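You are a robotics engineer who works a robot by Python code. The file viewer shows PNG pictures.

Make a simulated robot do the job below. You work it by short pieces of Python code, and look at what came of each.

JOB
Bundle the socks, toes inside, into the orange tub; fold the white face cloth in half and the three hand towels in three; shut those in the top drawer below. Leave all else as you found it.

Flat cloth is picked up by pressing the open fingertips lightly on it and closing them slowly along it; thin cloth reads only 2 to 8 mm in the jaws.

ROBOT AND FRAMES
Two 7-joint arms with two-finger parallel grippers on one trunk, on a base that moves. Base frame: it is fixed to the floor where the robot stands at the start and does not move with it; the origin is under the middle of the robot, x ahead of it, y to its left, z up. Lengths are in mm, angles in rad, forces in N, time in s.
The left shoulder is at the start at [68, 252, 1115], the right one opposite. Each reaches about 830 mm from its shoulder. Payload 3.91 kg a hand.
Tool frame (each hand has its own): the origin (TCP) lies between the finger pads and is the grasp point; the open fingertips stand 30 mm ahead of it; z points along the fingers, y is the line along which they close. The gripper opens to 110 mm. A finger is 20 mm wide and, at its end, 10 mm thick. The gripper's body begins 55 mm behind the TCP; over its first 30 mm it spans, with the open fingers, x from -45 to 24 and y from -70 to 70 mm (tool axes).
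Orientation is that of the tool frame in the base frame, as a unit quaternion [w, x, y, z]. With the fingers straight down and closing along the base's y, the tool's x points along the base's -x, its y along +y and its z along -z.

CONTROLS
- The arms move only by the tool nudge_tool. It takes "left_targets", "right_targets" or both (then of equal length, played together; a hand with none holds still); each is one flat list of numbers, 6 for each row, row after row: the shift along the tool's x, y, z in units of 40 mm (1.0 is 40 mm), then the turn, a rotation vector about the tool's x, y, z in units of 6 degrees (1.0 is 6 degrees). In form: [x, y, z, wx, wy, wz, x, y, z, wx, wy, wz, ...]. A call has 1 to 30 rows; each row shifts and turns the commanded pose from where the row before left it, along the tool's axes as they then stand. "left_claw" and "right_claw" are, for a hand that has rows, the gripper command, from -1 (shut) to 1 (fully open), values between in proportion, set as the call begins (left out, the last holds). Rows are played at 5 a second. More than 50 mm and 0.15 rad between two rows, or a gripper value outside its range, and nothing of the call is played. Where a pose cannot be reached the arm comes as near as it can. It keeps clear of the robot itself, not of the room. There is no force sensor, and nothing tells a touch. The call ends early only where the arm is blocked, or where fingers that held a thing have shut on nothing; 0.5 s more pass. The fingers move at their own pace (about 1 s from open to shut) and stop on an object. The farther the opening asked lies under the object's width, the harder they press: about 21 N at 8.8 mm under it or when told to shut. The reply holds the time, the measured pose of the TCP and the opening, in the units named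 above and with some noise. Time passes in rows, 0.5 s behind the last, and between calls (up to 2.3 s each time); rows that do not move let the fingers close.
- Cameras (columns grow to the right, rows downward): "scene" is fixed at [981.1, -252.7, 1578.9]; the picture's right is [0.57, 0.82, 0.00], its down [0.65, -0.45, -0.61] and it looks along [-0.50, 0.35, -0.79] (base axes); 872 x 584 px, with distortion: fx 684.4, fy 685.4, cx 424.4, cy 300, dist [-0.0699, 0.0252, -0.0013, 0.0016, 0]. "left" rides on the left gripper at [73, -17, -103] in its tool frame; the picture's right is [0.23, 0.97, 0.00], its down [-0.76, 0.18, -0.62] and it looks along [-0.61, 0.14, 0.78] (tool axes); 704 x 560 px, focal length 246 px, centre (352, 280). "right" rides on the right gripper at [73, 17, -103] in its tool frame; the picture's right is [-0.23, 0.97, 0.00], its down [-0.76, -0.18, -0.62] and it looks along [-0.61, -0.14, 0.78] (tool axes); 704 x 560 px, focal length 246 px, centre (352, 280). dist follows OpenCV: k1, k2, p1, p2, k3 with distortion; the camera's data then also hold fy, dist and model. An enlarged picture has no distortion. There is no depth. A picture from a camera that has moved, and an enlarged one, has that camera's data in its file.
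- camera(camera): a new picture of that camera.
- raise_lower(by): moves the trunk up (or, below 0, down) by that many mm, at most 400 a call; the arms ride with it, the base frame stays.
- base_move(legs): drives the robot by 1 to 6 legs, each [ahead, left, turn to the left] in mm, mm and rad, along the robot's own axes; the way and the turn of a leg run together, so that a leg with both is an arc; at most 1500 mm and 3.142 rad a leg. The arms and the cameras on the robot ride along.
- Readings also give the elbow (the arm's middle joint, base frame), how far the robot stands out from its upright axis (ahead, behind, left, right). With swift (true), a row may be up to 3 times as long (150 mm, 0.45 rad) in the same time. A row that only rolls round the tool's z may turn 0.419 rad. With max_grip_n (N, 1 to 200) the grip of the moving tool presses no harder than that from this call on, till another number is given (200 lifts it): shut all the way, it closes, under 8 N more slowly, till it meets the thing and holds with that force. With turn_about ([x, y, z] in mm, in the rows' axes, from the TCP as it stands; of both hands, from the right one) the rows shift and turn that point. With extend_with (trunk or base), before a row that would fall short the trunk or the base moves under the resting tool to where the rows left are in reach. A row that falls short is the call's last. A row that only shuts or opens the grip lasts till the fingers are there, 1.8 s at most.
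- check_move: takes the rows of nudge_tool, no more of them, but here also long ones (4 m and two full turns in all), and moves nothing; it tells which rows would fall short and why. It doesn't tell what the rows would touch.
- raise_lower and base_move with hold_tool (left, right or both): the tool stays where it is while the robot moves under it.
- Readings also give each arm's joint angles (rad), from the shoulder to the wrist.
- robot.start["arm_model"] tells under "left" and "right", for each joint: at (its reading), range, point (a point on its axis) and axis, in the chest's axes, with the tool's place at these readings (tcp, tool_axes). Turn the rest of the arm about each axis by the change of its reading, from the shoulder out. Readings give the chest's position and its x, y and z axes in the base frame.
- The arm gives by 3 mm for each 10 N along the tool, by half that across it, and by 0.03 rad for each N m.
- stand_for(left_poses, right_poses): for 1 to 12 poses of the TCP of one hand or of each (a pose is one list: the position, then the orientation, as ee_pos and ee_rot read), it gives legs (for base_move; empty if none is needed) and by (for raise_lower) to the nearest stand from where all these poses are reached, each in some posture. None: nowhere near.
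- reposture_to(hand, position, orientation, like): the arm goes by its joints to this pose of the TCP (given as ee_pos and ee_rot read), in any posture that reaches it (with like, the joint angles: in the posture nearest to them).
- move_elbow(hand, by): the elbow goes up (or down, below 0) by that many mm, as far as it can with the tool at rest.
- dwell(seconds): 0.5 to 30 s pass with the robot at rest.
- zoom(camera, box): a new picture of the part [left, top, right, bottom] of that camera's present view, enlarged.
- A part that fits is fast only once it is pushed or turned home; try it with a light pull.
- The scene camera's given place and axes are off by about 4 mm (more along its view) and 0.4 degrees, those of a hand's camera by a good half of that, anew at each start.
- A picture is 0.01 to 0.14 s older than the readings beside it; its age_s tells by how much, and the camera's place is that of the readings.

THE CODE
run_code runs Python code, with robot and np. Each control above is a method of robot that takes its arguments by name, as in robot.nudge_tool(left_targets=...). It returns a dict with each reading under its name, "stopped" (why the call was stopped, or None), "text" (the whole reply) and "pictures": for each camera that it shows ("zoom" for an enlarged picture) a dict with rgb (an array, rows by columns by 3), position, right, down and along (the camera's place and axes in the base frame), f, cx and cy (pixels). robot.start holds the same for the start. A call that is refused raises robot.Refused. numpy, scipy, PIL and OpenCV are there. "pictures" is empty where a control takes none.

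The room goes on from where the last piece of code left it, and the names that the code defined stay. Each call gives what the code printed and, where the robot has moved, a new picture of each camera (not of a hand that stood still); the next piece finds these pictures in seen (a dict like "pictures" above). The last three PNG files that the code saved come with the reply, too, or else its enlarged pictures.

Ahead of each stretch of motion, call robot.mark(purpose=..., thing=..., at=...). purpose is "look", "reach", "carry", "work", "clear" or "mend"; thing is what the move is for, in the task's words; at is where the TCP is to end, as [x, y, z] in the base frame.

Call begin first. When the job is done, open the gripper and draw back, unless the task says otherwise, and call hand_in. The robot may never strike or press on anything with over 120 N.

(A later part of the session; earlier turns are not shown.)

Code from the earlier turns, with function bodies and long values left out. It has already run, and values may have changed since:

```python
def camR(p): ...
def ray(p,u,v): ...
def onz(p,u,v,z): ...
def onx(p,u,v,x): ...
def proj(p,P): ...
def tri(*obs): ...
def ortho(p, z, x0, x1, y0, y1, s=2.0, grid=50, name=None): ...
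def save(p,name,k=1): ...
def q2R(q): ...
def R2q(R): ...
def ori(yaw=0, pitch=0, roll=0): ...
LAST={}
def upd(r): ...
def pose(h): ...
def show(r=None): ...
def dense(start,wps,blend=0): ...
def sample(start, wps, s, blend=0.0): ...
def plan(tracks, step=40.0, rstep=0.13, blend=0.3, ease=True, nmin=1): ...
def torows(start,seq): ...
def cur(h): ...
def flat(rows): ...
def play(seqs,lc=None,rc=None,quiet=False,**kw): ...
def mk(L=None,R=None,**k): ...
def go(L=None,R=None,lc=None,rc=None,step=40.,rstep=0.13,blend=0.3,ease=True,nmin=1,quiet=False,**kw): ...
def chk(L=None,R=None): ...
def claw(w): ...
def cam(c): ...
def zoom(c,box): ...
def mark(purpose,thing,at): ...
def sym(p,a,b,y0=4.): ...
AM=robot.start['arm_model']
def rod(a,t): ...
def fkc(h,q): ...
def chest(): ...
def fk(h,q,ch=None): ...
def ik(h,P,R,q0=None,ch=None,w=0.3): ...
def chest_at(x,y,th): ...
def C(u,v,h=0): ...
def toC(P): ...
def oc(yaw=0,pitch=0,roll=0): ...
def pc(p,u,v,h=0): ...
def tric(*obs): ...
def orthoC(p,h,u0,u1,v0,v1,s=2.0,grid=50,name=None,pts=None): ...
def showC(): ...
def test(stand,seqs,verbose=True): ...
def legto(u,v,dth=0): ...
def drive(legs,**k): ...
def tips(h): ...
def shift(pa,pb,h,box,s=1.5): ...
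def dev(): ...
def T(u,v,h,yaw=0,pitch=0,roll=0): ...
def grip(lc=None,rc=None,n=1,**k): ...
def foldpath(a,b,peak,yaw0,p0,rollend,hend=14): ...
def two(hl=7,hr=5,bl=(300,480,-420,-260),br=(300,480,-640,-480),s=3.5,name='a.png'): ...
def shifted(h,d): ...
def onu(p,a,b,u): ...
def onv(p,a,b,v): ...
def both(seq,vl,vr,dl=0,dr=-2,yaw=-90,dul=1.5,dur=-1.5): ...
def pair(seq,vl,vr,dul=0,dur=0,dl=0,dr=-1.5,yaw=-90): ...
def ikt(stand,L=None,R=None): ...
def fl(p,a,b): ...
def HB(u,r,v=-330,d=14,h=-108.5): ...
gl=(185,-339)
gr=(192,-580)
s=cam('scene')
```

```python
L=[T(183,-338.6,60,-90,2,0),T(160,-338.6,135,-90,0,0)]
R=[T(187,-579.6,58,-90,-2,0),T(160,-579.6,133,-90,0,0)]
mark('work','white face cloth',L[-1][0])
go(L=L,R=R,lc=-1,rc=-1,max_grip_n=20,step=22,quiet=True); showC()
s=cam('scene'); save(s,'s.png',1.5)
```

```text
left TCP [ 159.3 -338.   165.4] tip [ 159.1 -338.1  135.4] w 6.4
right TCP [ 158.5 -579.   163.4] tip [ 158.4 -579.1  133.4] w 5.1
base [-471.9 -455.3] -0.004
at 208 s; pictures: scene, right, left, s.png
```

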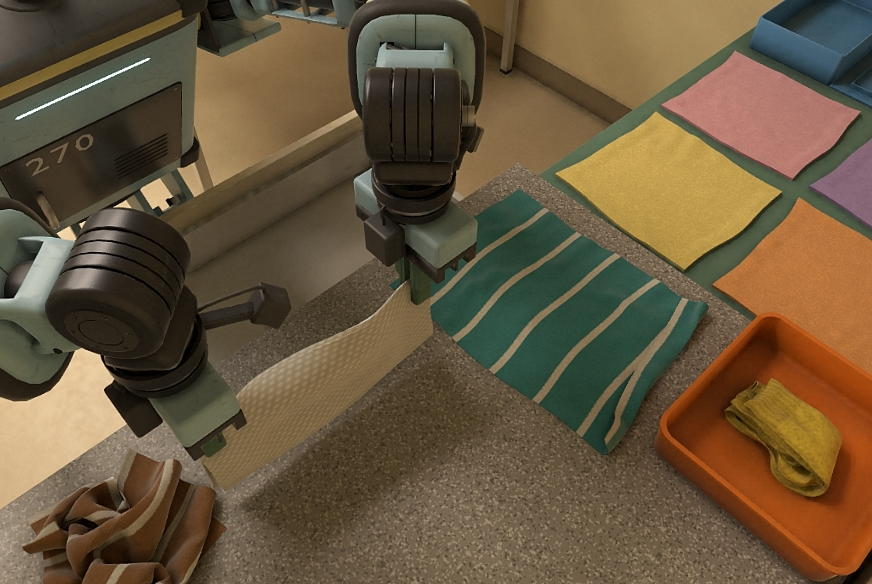

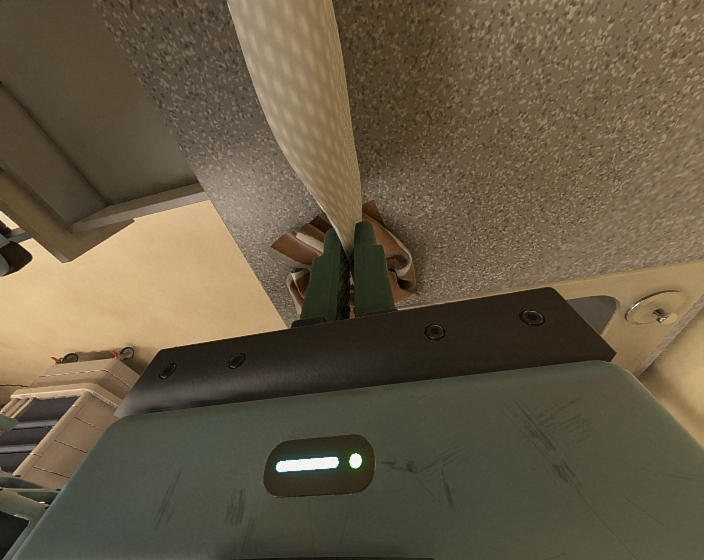

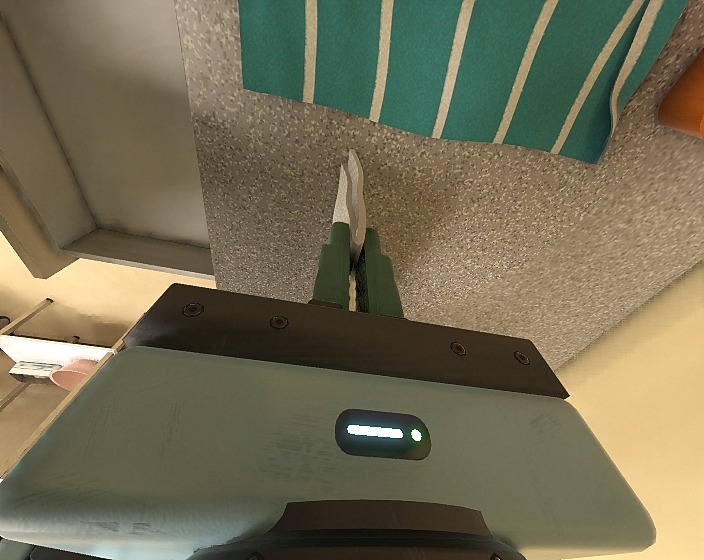

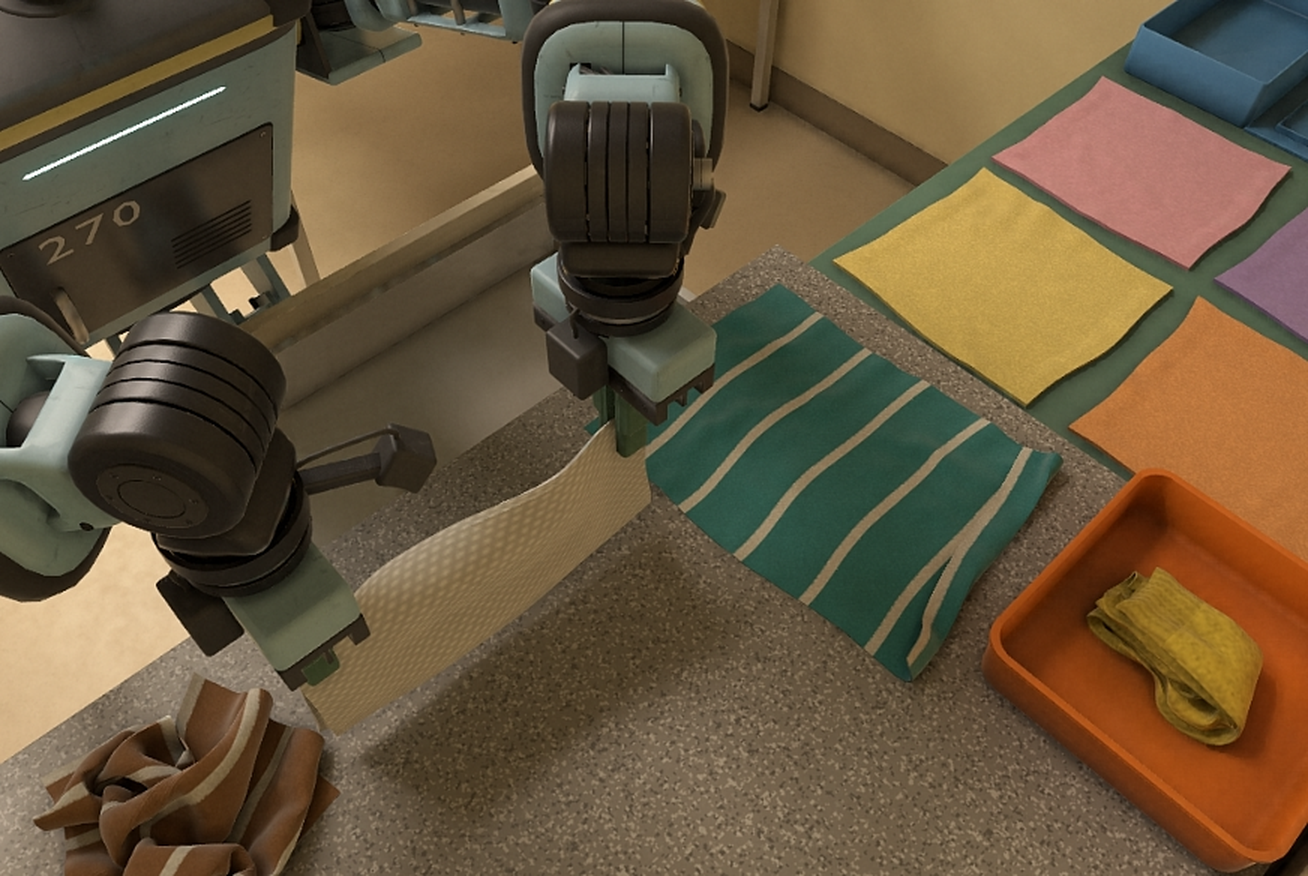

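```python
zl=zoom('left',[290,120,420,260]); save(zl,'a.png')
zs=zoom('scene',[180,260,460,510]); save(zs,'b.png')
for px in [(218,491),(434,334)]:
    print(onu(s,px[0],px[1],159))
```

```text
[ 159.  -596.    48.3]
[ 159.  -315.1   38.5]
at 210 s; pictures: a.png, b.png
```

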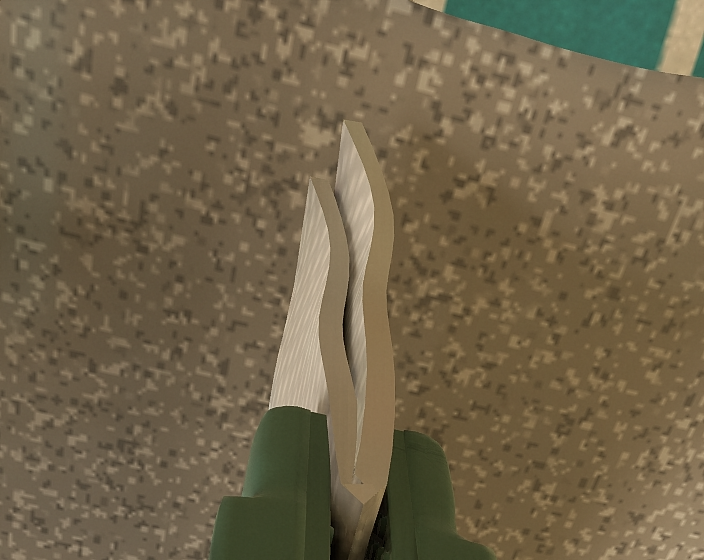

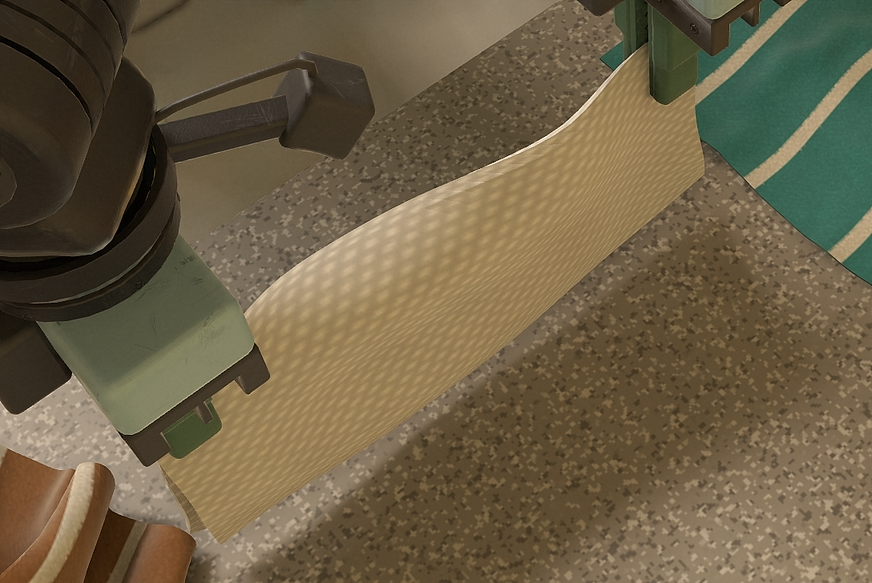

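```python
print(tric((zl,352,121),(zs,703,174)))
for v in(-310,-315,-320):
    print(v,onv(zl,352,121,v),onv(zl,316,177,v))
for u in (150,159,168):
    print(u,onu(zs,222,543,u),onu(zs,191,531,u),onu(zs,203,531,u))
print(onv(zs,222,543,-596),onv(zs,191,531,-596))
```

```text
(array([ 153.8, -309.6,   24.5]), [0.3, 0.3])
-310 [ 154.2 -310.    21.6] [ 147.3 -310.    77.7]
-315 [ 155.6 -315.    -5.7] [ 147.9 -315.    56.7]
-320 [ 156.9 -320.   -33. ] [ 148.4 -320.    35.6]
150 [ 150.  -588.9   13.4] [ 150.  -596.8   39.8] [ 150.  -592.9   33.3]
159 [ 159.  -589.7   31.5] [ 159.  -597.4   57.3] [ 159.  -593.6   50.9]
168 [ 168.  -590.5   49.7] [ 168.  -597.9   74.7] [ 168.  -594.2   68.5]
[ 231.5 -596.   178. ] [ 136.8 -596.    14.2]
at 210 s; pictures: none, as the robot has not moved
```

```python
print(AM['left']['range'])
seq=[(-60,130,0),(-230,90,0),(-272,-38,0),(-245,-75,-5),(-205,-115,-18),(-168,-138,-30)]
L,R=pair(seq,-196.5,-437.5)
for b in (-580,-620):
    print(b); ikt((b,-313),L,R)
```

```text
[[-1.15192, 2.96706], [-0.40143, 2.56563], [-2.56563, 2.56563], [0.03491, 2.51327], [-2.86234, 2.86234], [-2.00713, 2.00713], [-3.00197, 3.00197]]
-580
left [ -60. -196.  130.] err 0.0 marg 0.27 j6 [ 2.34  0.48 -1.52  1.6   1.82 -1.74 -0.42] wrist [ -60. -196.  350.]
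left [-230. -196.   90.] err 0.0 marg 0.25 j4 [ 2.36  0.63 -1.5   2.27  1.91 -1.6   0.08] wrist [-230. -197.  310.]
left [-272. -197.  -38.] err 0.0 marg 0.06 j4 [ 2.11  0.61 -1.71  2.45  1.51 -1.47  0.28] wrist [-272. -197.  182.]
left [-245. -196.  -75.] err 0.0 marg 0.22 j4 [ 2.04  0.62 -1.76  2.29  1.5  -1.42  0.11] wrist [-226. -197.  144.]
left [-205. -196. -115.] err 0.0 marg 0.57 j4 [ 1.93  0.57 -1.75  1.95  1.67 -1.44 -0.22] wrist [-137. -197.   94.]
left [-168. -196. -138.] err 0.0 marg 0.45 j6 [ 1.85  0.46 -1.72  1.58  1.84 -1.56 -0.48] wrist [ -58. -196.   53.]
right [ -60. -438.  128.] err 0.0 marg 0.17 j6 [ 2.23  0.49 -1.37  1.61 -1.41  1.84 -0.41] wrist [ -60. -437.  348.]
right [-230. -438.   88.] err 0.0 marg 0.23 j4 [ 2.22  0.65 -1.35  2.28 -1.28  1.72  0.1 ] wrist [-230. -437.  308.]
right [-272. -438.  -40.] err 0.0 marg 0.04 j4 [ 1.96  0.66 -1.57  2.47 -1.68  1.59  0.24] wrist [-272. -437.  180.]
right [-245. -438.  -76.] err 0.0 marg 0.21 j4 [ 1.89  0.67 -1.62  2.31 -1.69  1.54  0.07] wrist [-226. -437.  143.]
right [-205. -438. -116.] err 0.0 marg 0.46 j6 [ 1.81  0.61 -1.61  1.96 -1.54  1.54 -0.23] wrist [-137. -437.   93.]
right [-168. -438. -140.] err 0.0 marg 0.36 j6 [ 1.76  0.5  -1.6   1.59 -1.39  1.64 -0.48] wrist [ -58. -437.   51.]
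-620
left [ -60. -196.  130.] err 0.0 marg 0.26 j6 [ 2.33  0.41 -1.53  1.41  1.78 -1.75 -0.55] wrist [ -60. -196.  350.]
left [-230. -196.   90.] err 0.0 marg 0.37 j4 [ 2.33  0.62 -1.51  2.14  1.86 -1.63 -0.03] wrist [-230. -197.  310.]
left [-272. -197.  -38.] err 0.0 marg 0.18 j4 [ 2.11  0.62 -1.7   2.33  1.52 -1.48  0.14] wrist [-272. -197.  182.]
left [-245. -196.  -75.] err 0.0 marg 0.35 j4 [ 2.03  0.61 -1.73  2.16  1.53 -1.44 -0.02] wrist [-226. -197.  144.]
left [-205. -196. -115.] err 0.0 marg 0.53 j6 [ 1.92  0.53 -1.72  1.79  1.7  -1.48 -0.33] wrist [-137. -196.   94.]
left [-168. -196. -138.] err 0.0 marg 0.39 j6 [ 1.85  0.4  -1.7   1.39  1.84 -1.61 -0.59] wrist [ -58. -196.   53.]
right [ -60. -438.  128.] err 0.0 marg 0.16 j6 [ 2.23  0.43 -1.38  1.43 -1.46  1.85 -0.54] wrist [ -60. -437.  348.]
right [-230. -438.   88.] err 0.0 marg 0.26 j6 [ 2.19  0.64 -1.36  2.15 -1.33  1.75 -0.02] wrist [-230. -437.  308.]
right [-272. -438.  -40.] err 0.0 marg 0.17 j4 [ 1.96  0.67 -1.55  2.35 -1.67  1.6   0.11] wrist [-272. -437.  180.]
right [-245. -438.  -76.] err 0.0 marg 0.34 j4 [ 1.89  0.65 -1.59  2.17 -1.67  1.55 -0.05] wrist [-226. -437.  143.]
right [-205. -438. -116.] err 0.0 marg 0.43 j6 [ 1.81  0.57 -1.58  1.8  -1.52  1.58 -0.34] wrist [-137. -437.   93.]
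right [-168. -438. -140.] err 0.0 marg 0.31 j6 [ 1.76  0.43 -1.57  1.4  -1.39  1.69 -0.59] wrist [ -58. -437.   51.]
at 210 s; pictures: none, as the robot has not moved
```

```python
mark('carry','white face cloth',C(12,-317,165))
drive([legto(-620,-313)])
```

```text
None
left TCP [   7.7 -191.   165.3] tip [   7.7 -191.1  135.3] w 6.4
right TCP [   8.7 -432.1  163.9] tip [   8.6 -432.2  133.9] w 5.1
base [-621.3 -313.8] 0.005
[-93.4, -90.5, 1124.8] [680.0, 300.0, 370.0, 380.0]
at 212 s; pictures: scene, right, left
```

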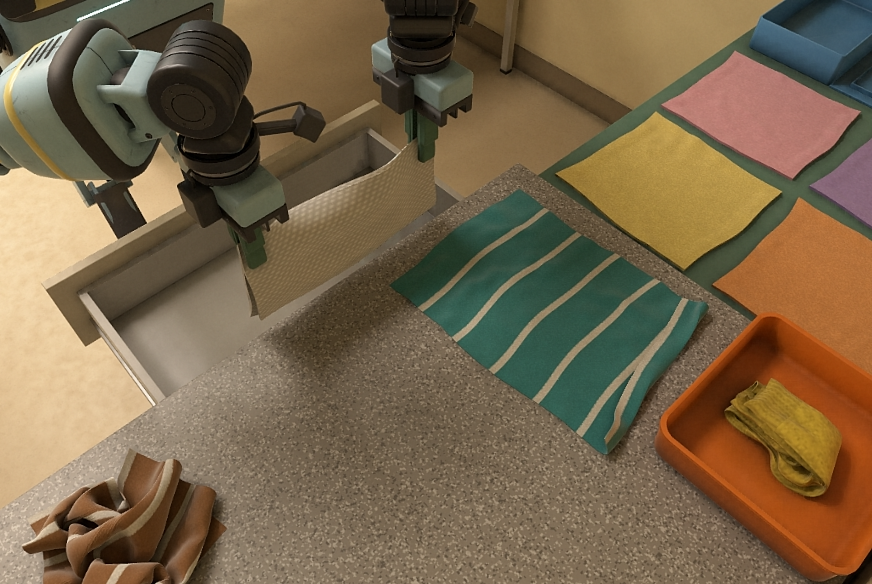

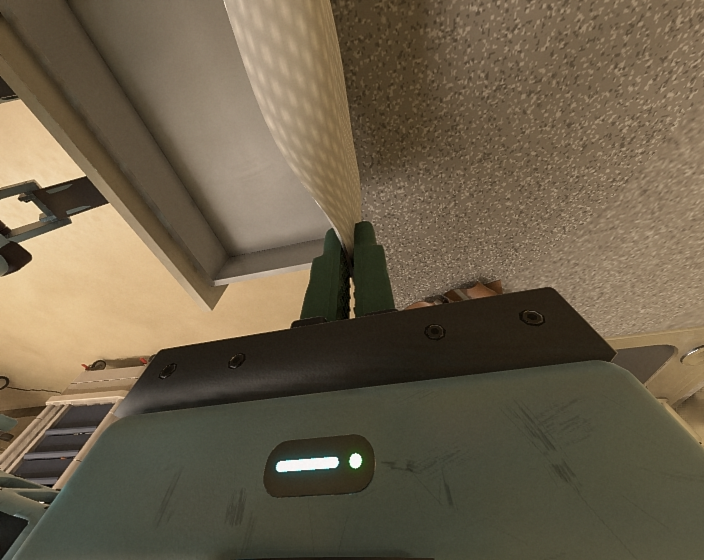

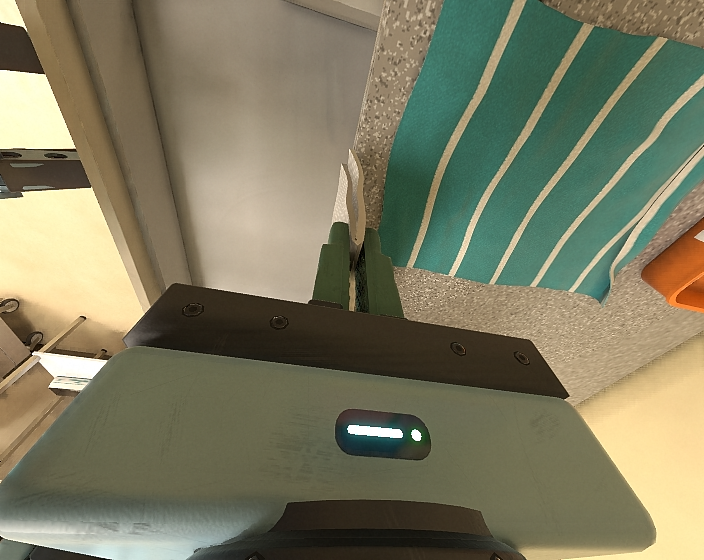

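```python
zr=zoom('right',[170,210,290,320]); save(zr,'a.png')
zs=zoom('scene',[40,260,190,400]); save(zs,'b.png')
```

```text
at 214 s; pictures: a.png, b.png
```

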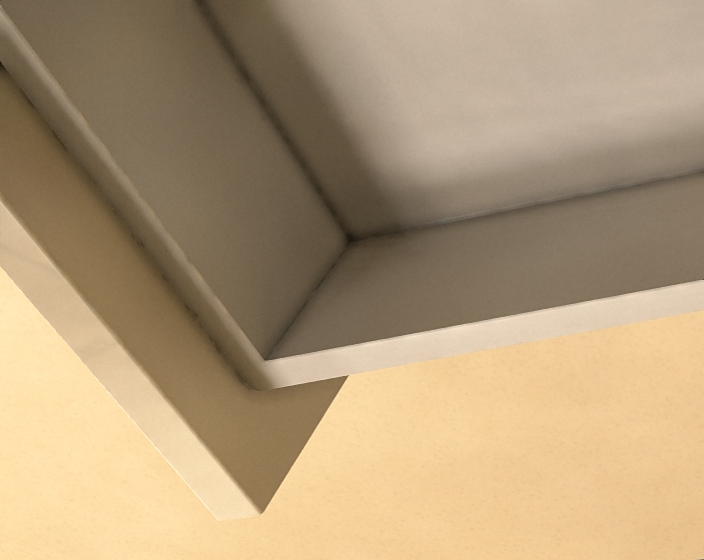

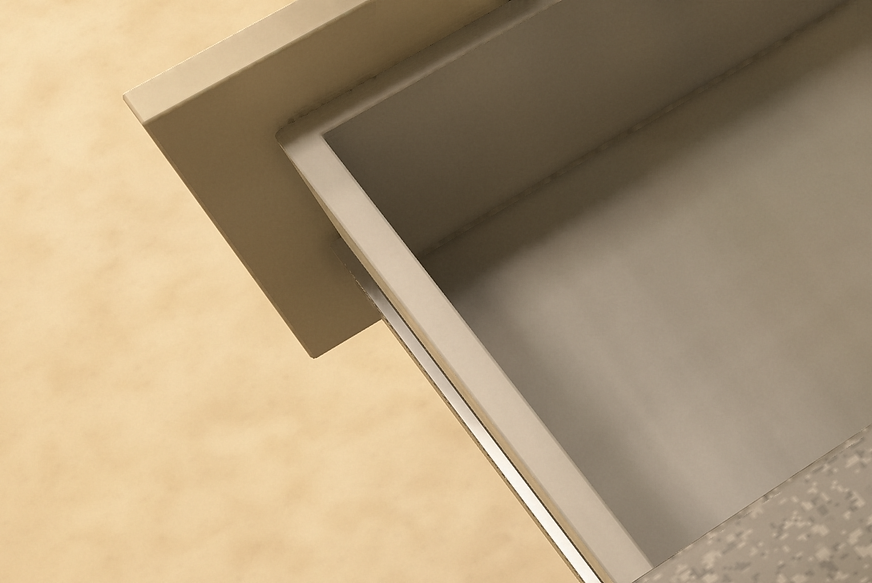

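```python
X,e=tric((zr,266,360),(zs,323,134)); print(X,e)
print(onu(zr,350,239,X[0]),onv(zr,350,239,X[1]),onu(zs,600,147,X[0]),onu(zs,780,43,X[0]))
print(tric((zr,219,520),(zs,123,97)),tric((zr,262,514),(zs,143,123)))
```

```text
[-281.7 -574.3  -79.1] [0.0, 0.0]
[-281.7 -573.7 -156.3] [-282.5 -574.3 -157.4] [-281.7 -496.1 -153.8] [-281.7 -419.6 -154.7]
(array([-312.5, -618. ,  -49.4]), [1.0, 1.0]) (array([-294.8, -617.7,  -47.8]), [0.4, 0.4])
at 214 s; pictures: none, as the robot has not moved
```

```python
seq=[(-70,115,0),(-215,50,0),(-268,-15,0),(-266,-40,0),(-245,-56,-4),(-217,-72,-10),(-192,-96,-18),(-174,-118,-26),(-168,-130,-30)]
L,R=pair(seq,-195,-436)
c=chk(L,R)
if 'every row' in c['text']:
    mark('carry','white face cloth',L[-1][0])
    go(*pair(seq[:4],-195,-436),step=34,quiet=True)
    showC(); p1=cam('left'); save(p1,'a.png'); s=cam('scene'); save(s,'s.png',1.5)
```

```text
every row is in reach
left TCP [-265.6 -195.   -10.1] tip [-265.7 -194.8  -40.1] w 6.4
right TCP [-265.  -436.4  -11.5] tip [-265.  -436.3  -41.5] w 5.3
base [-621.6 -313.5] 0.005
at 217 s; pictures: scene, right, left, a.png, s.png
```

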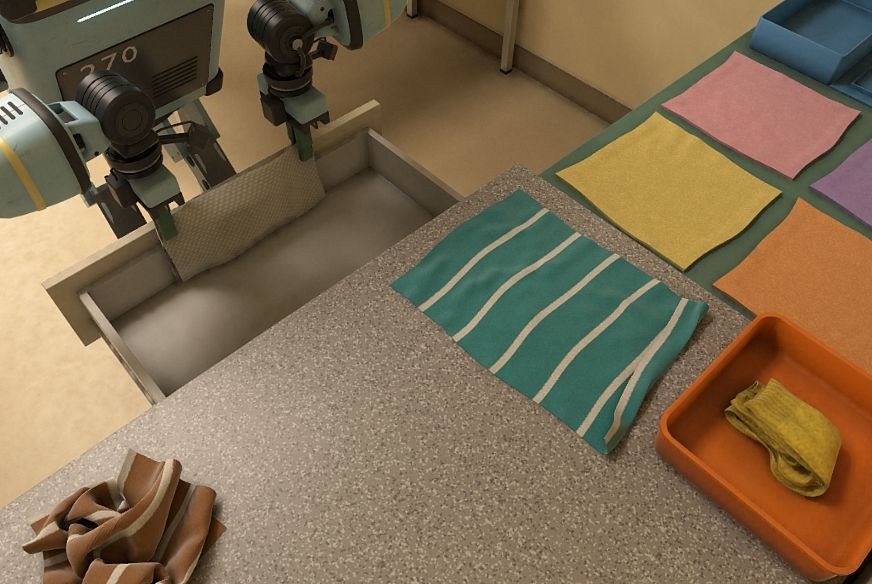

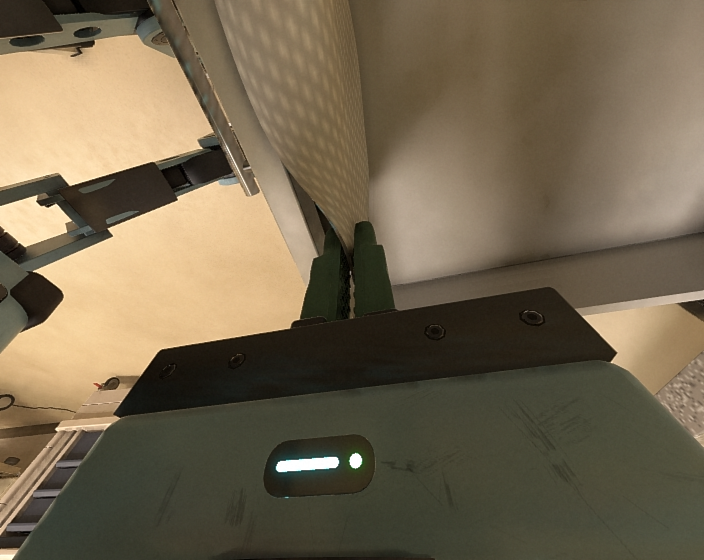

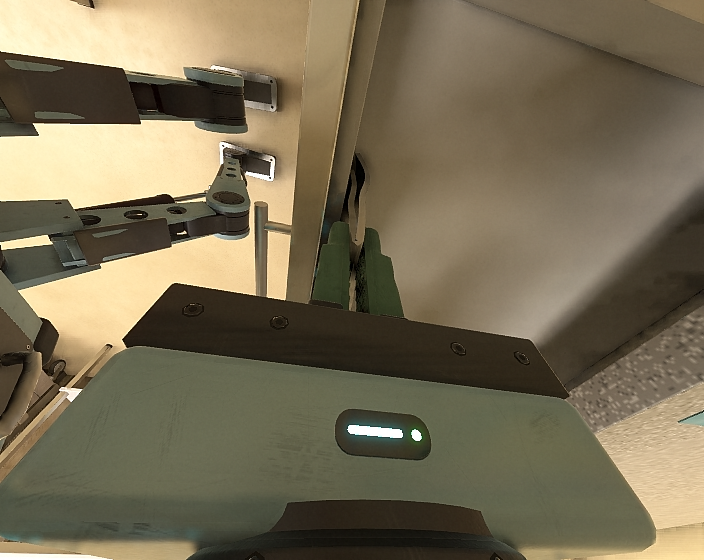

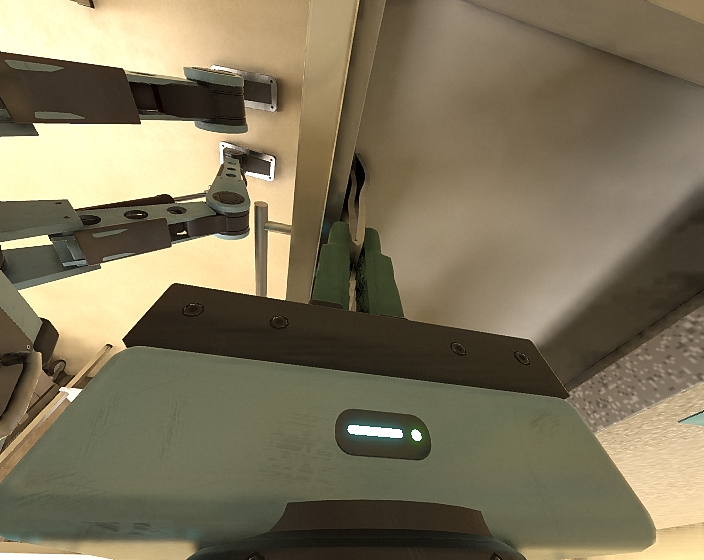

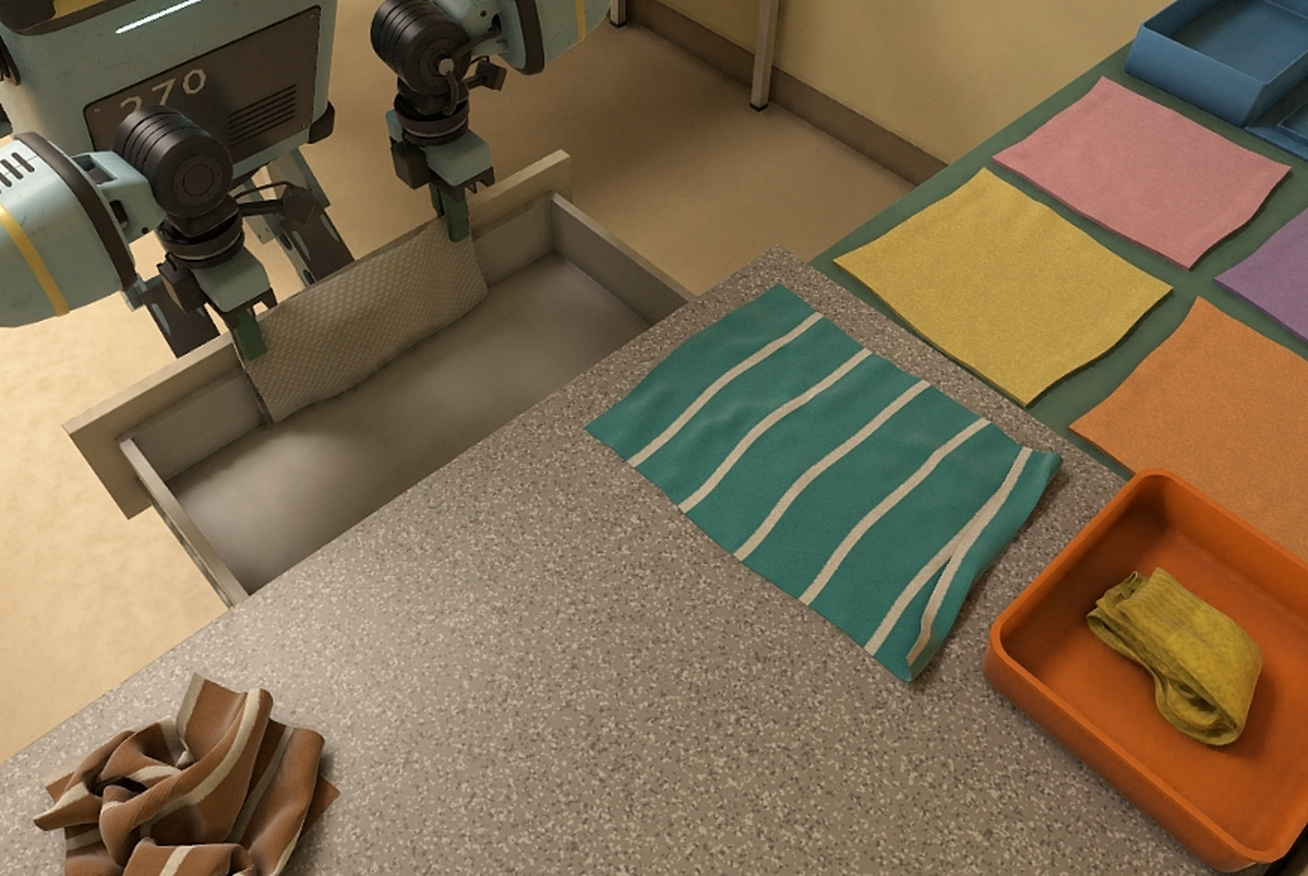

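```python
zs=zoom('scene',[140,140,350,300]); save(zs,'b.png')
zl=zoom('left',[310,130,410,240]); save(zl,'a.png')
```

```text
at 217 s; pictures: b.png, a.png
```

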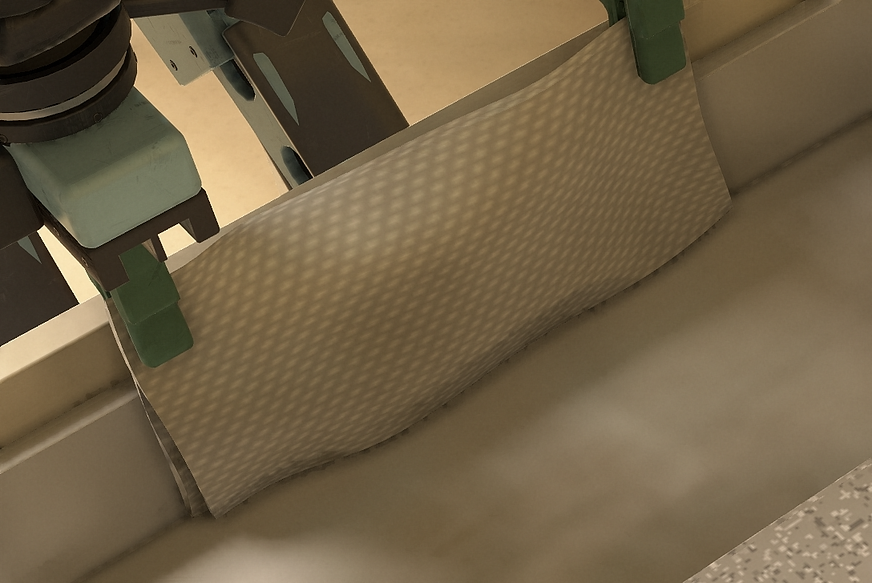

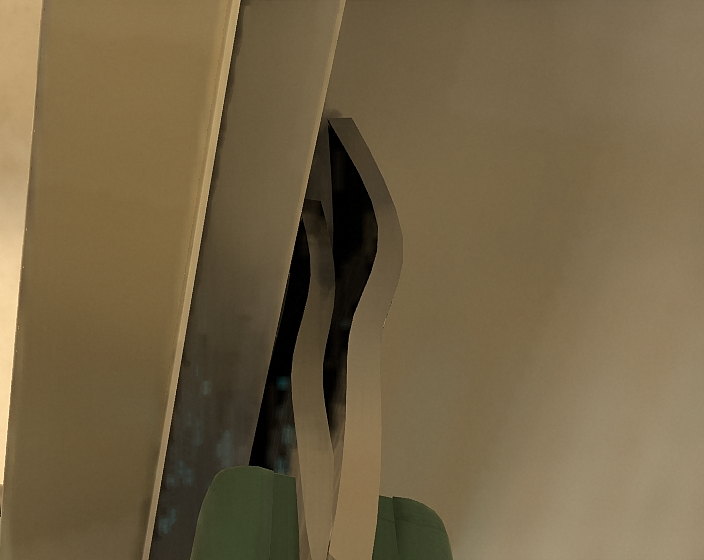

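```python
L,R=pair(seq[4:],-195,-436)
mark('work','white face cloth',L[-1][0])
go(L,R,step=18,quiet=True); showC(); print(dev())
two(-145,-145,(-300,-100,-260,-120),(-300,-100,-480,-260),s=3)
s=cam('scene'); save(s,'s.png',1.5)
```

```text
left TCP [-152.5 -195.1 -104.3] tip [-167.4 -195.1 -130.3] w 6.2
right TCP [-152.4 -436.6 -105.2] tip [-167.3 -436.4 -131.2] w 5.3
base [-621.5 -313.6] 0.005
{'left': array([ 0.5, -0.1, -0.3]), 'right': array([ 0.6, -0.6,  0.3])}
at 220 s; pictures: scene, right, left, a.png, s.png
```

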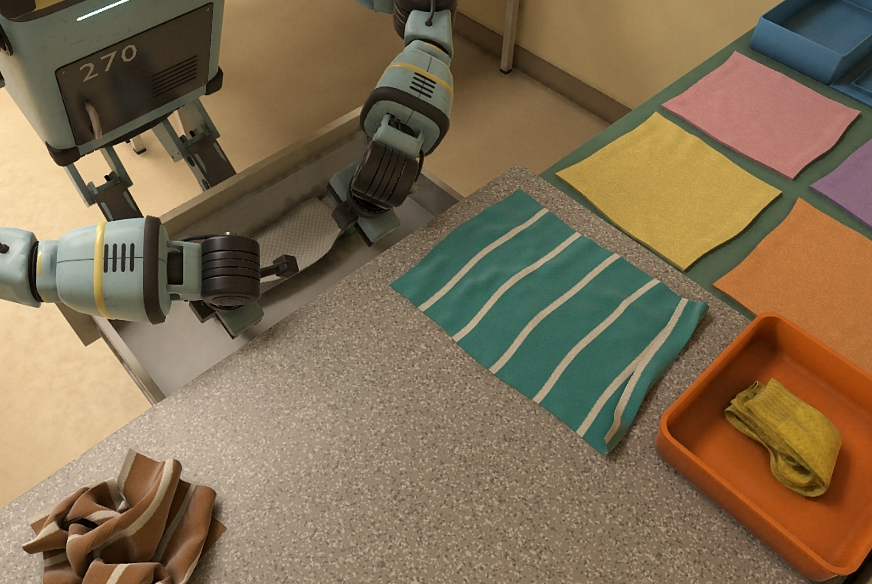

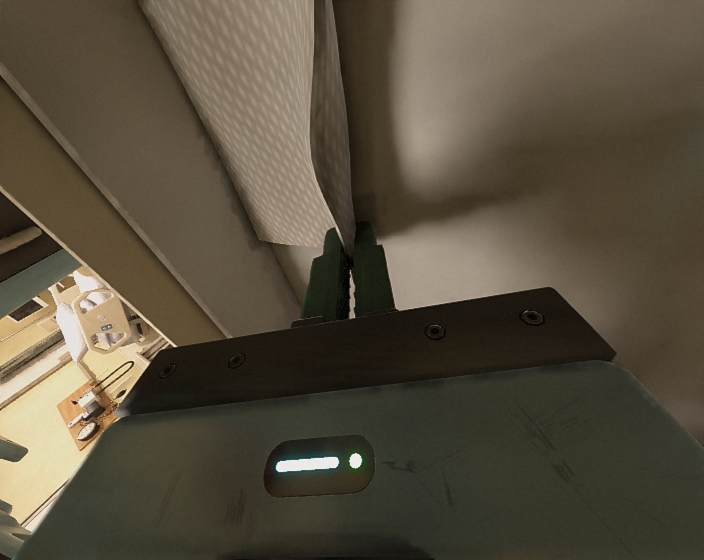

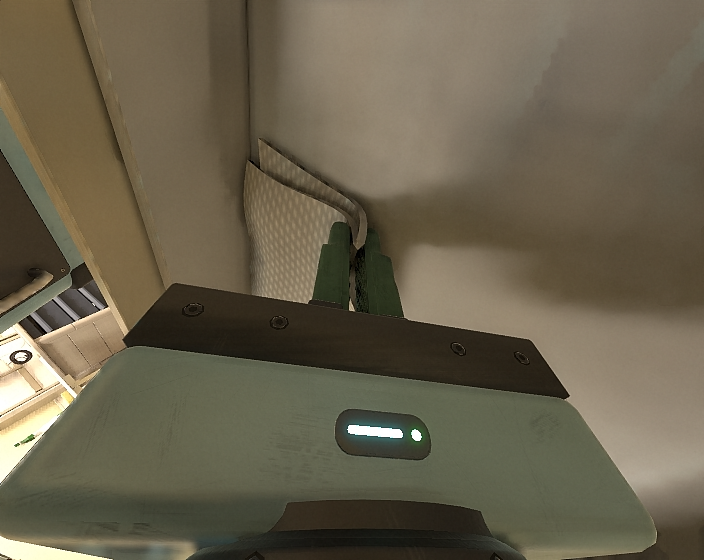

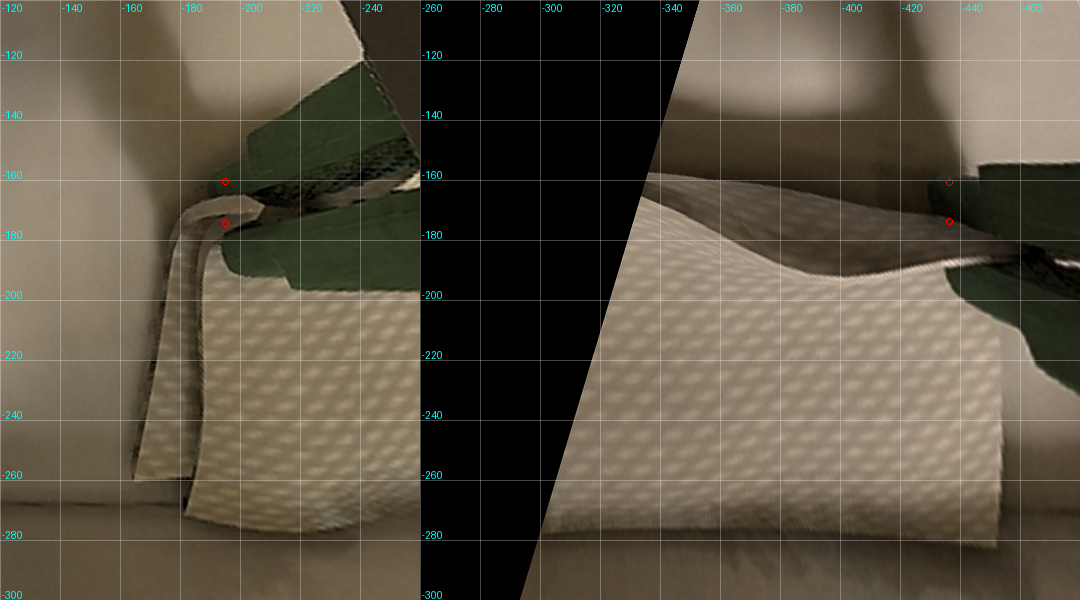

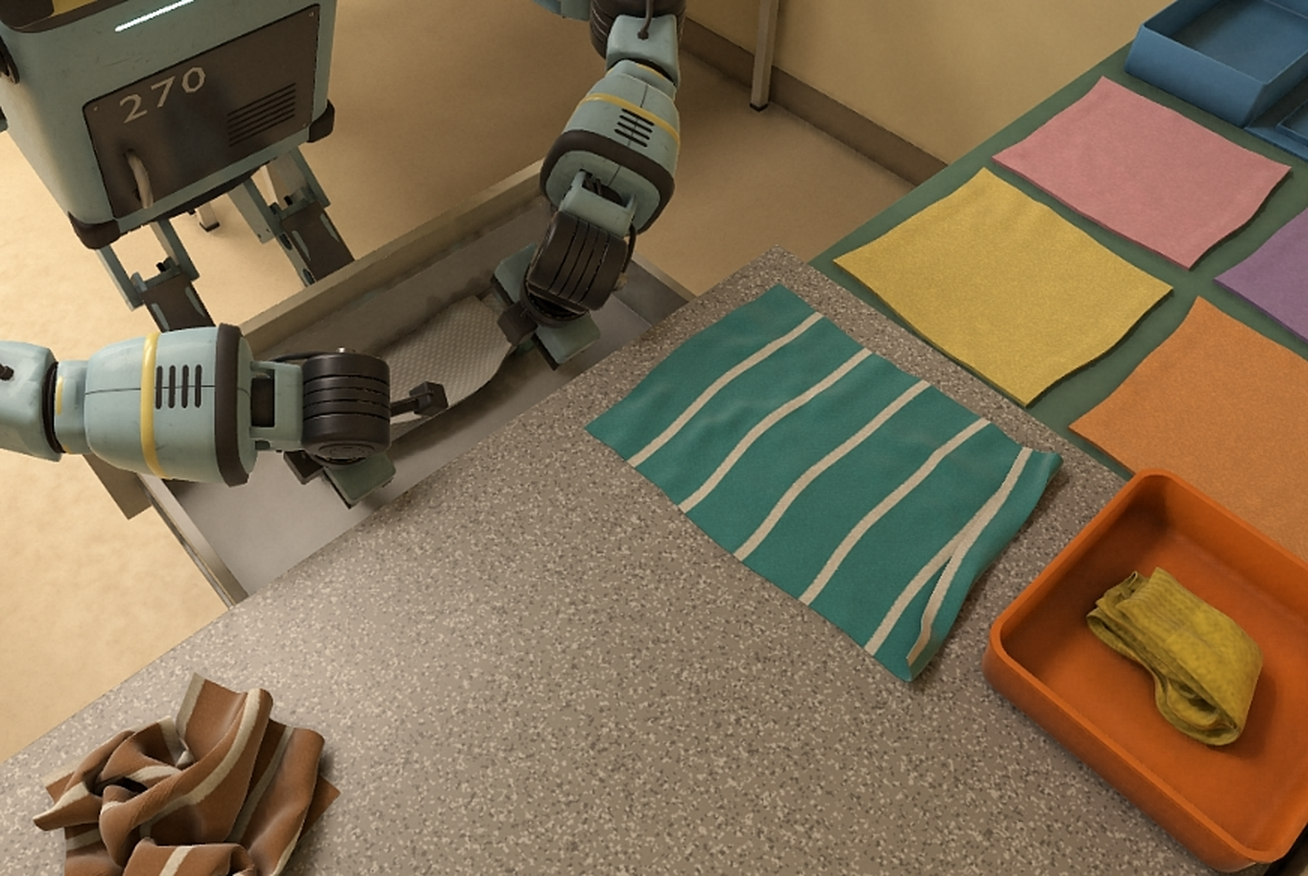

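```python
L,R=pair([(-148,-131,-23),(-128,-133,-14),(-122,-110,-8),(-122,-60,0)],-195,-436)
mark('clear','white face cloth',L[-1][0])
go(L,R,lc=claw(40),rc=claw(40),step=13,ease=False,quiet=True,max_grip_n=200); showC()
two(-145,-145,(-300,-80,-260,-120),(-300,-80,-480,-260),s=3)
s=cam('scene'); save(s,'s.png',1.5)
```

```text
left TCP [-121.6 -195.2  -30.2] tip [-121.6 -195.2  -60.2] w 40.3
right TCP [-120.9 -437.   -32.1] tip [-121.  -437.   -62.1] w 40.3
base [-621.6 -313.5] 0.005
at 223 s; pictures: scene, right, left, a.png, s.png
```

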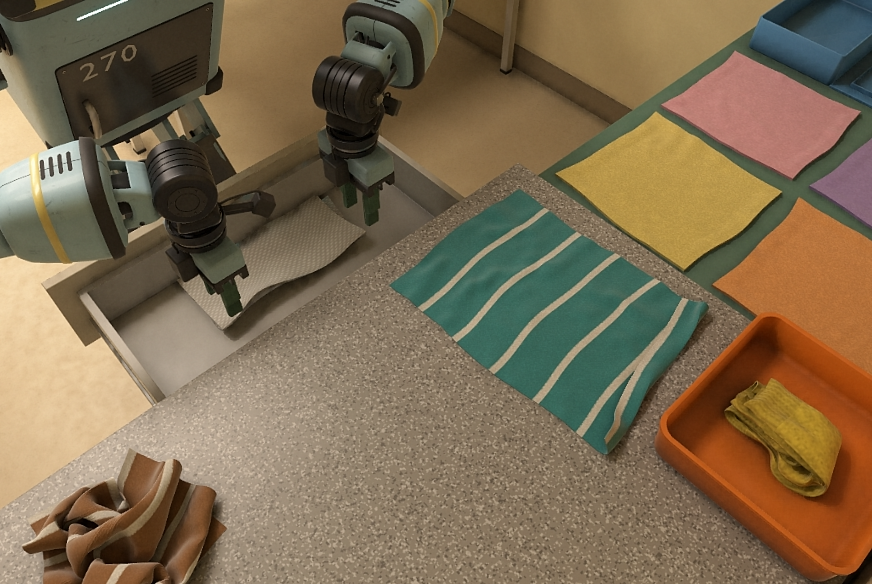

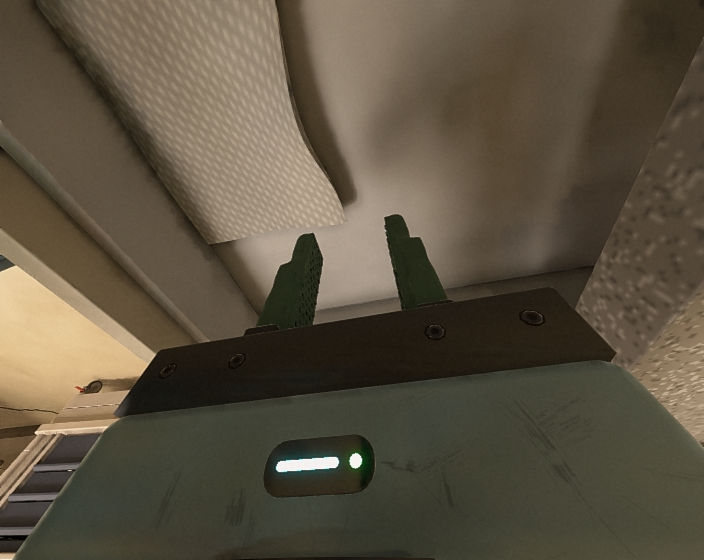

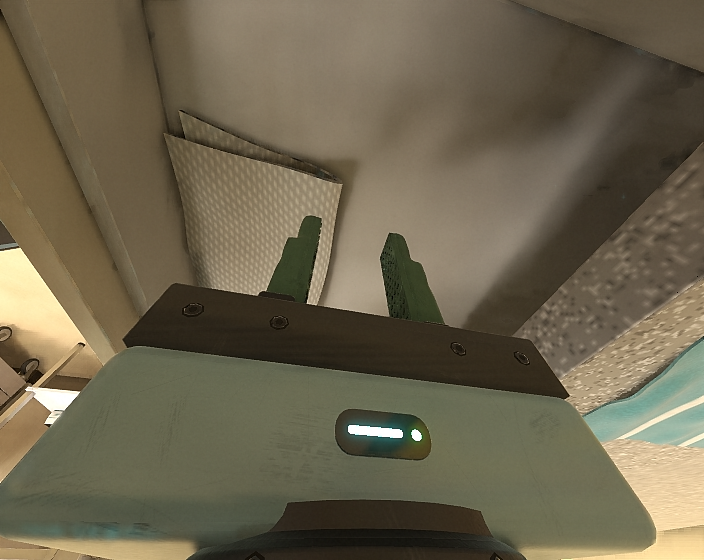

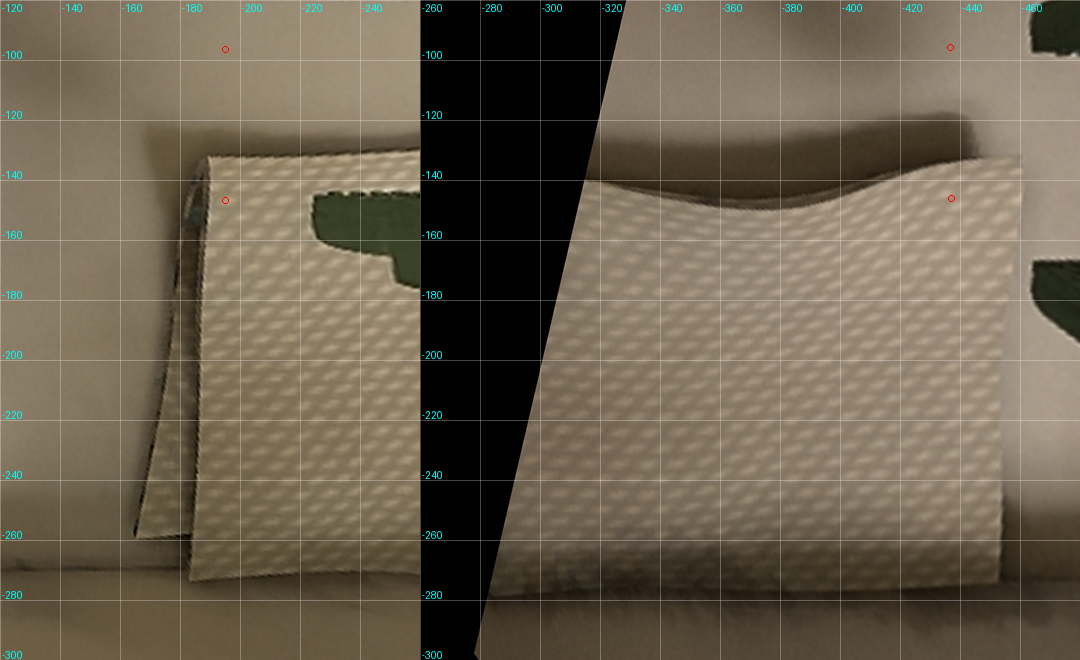

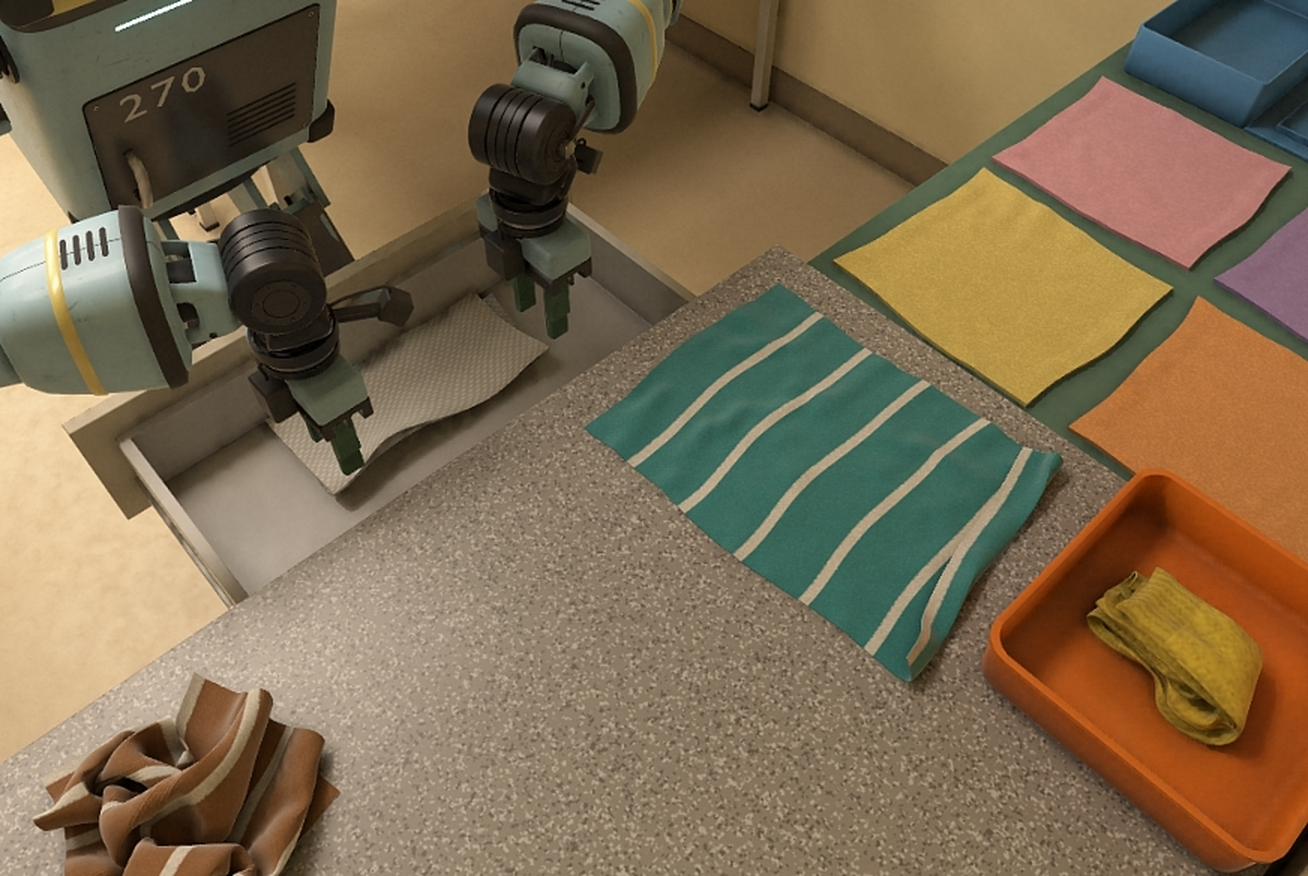

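```python
zs=zoom('scene',[160,170,400,350]); save(zs,'b.png')
zt=zoom('scene',[370,170,730,470]); 
orthoC(zt,3,0,420,-330,0,s=2.5,grid=20,name='a.png')
zr=zoom('right',[100,0,400,260]); save(zr,'c.png')
```

```text
at 223 s; pictures: b.png, a.png, c.png
```

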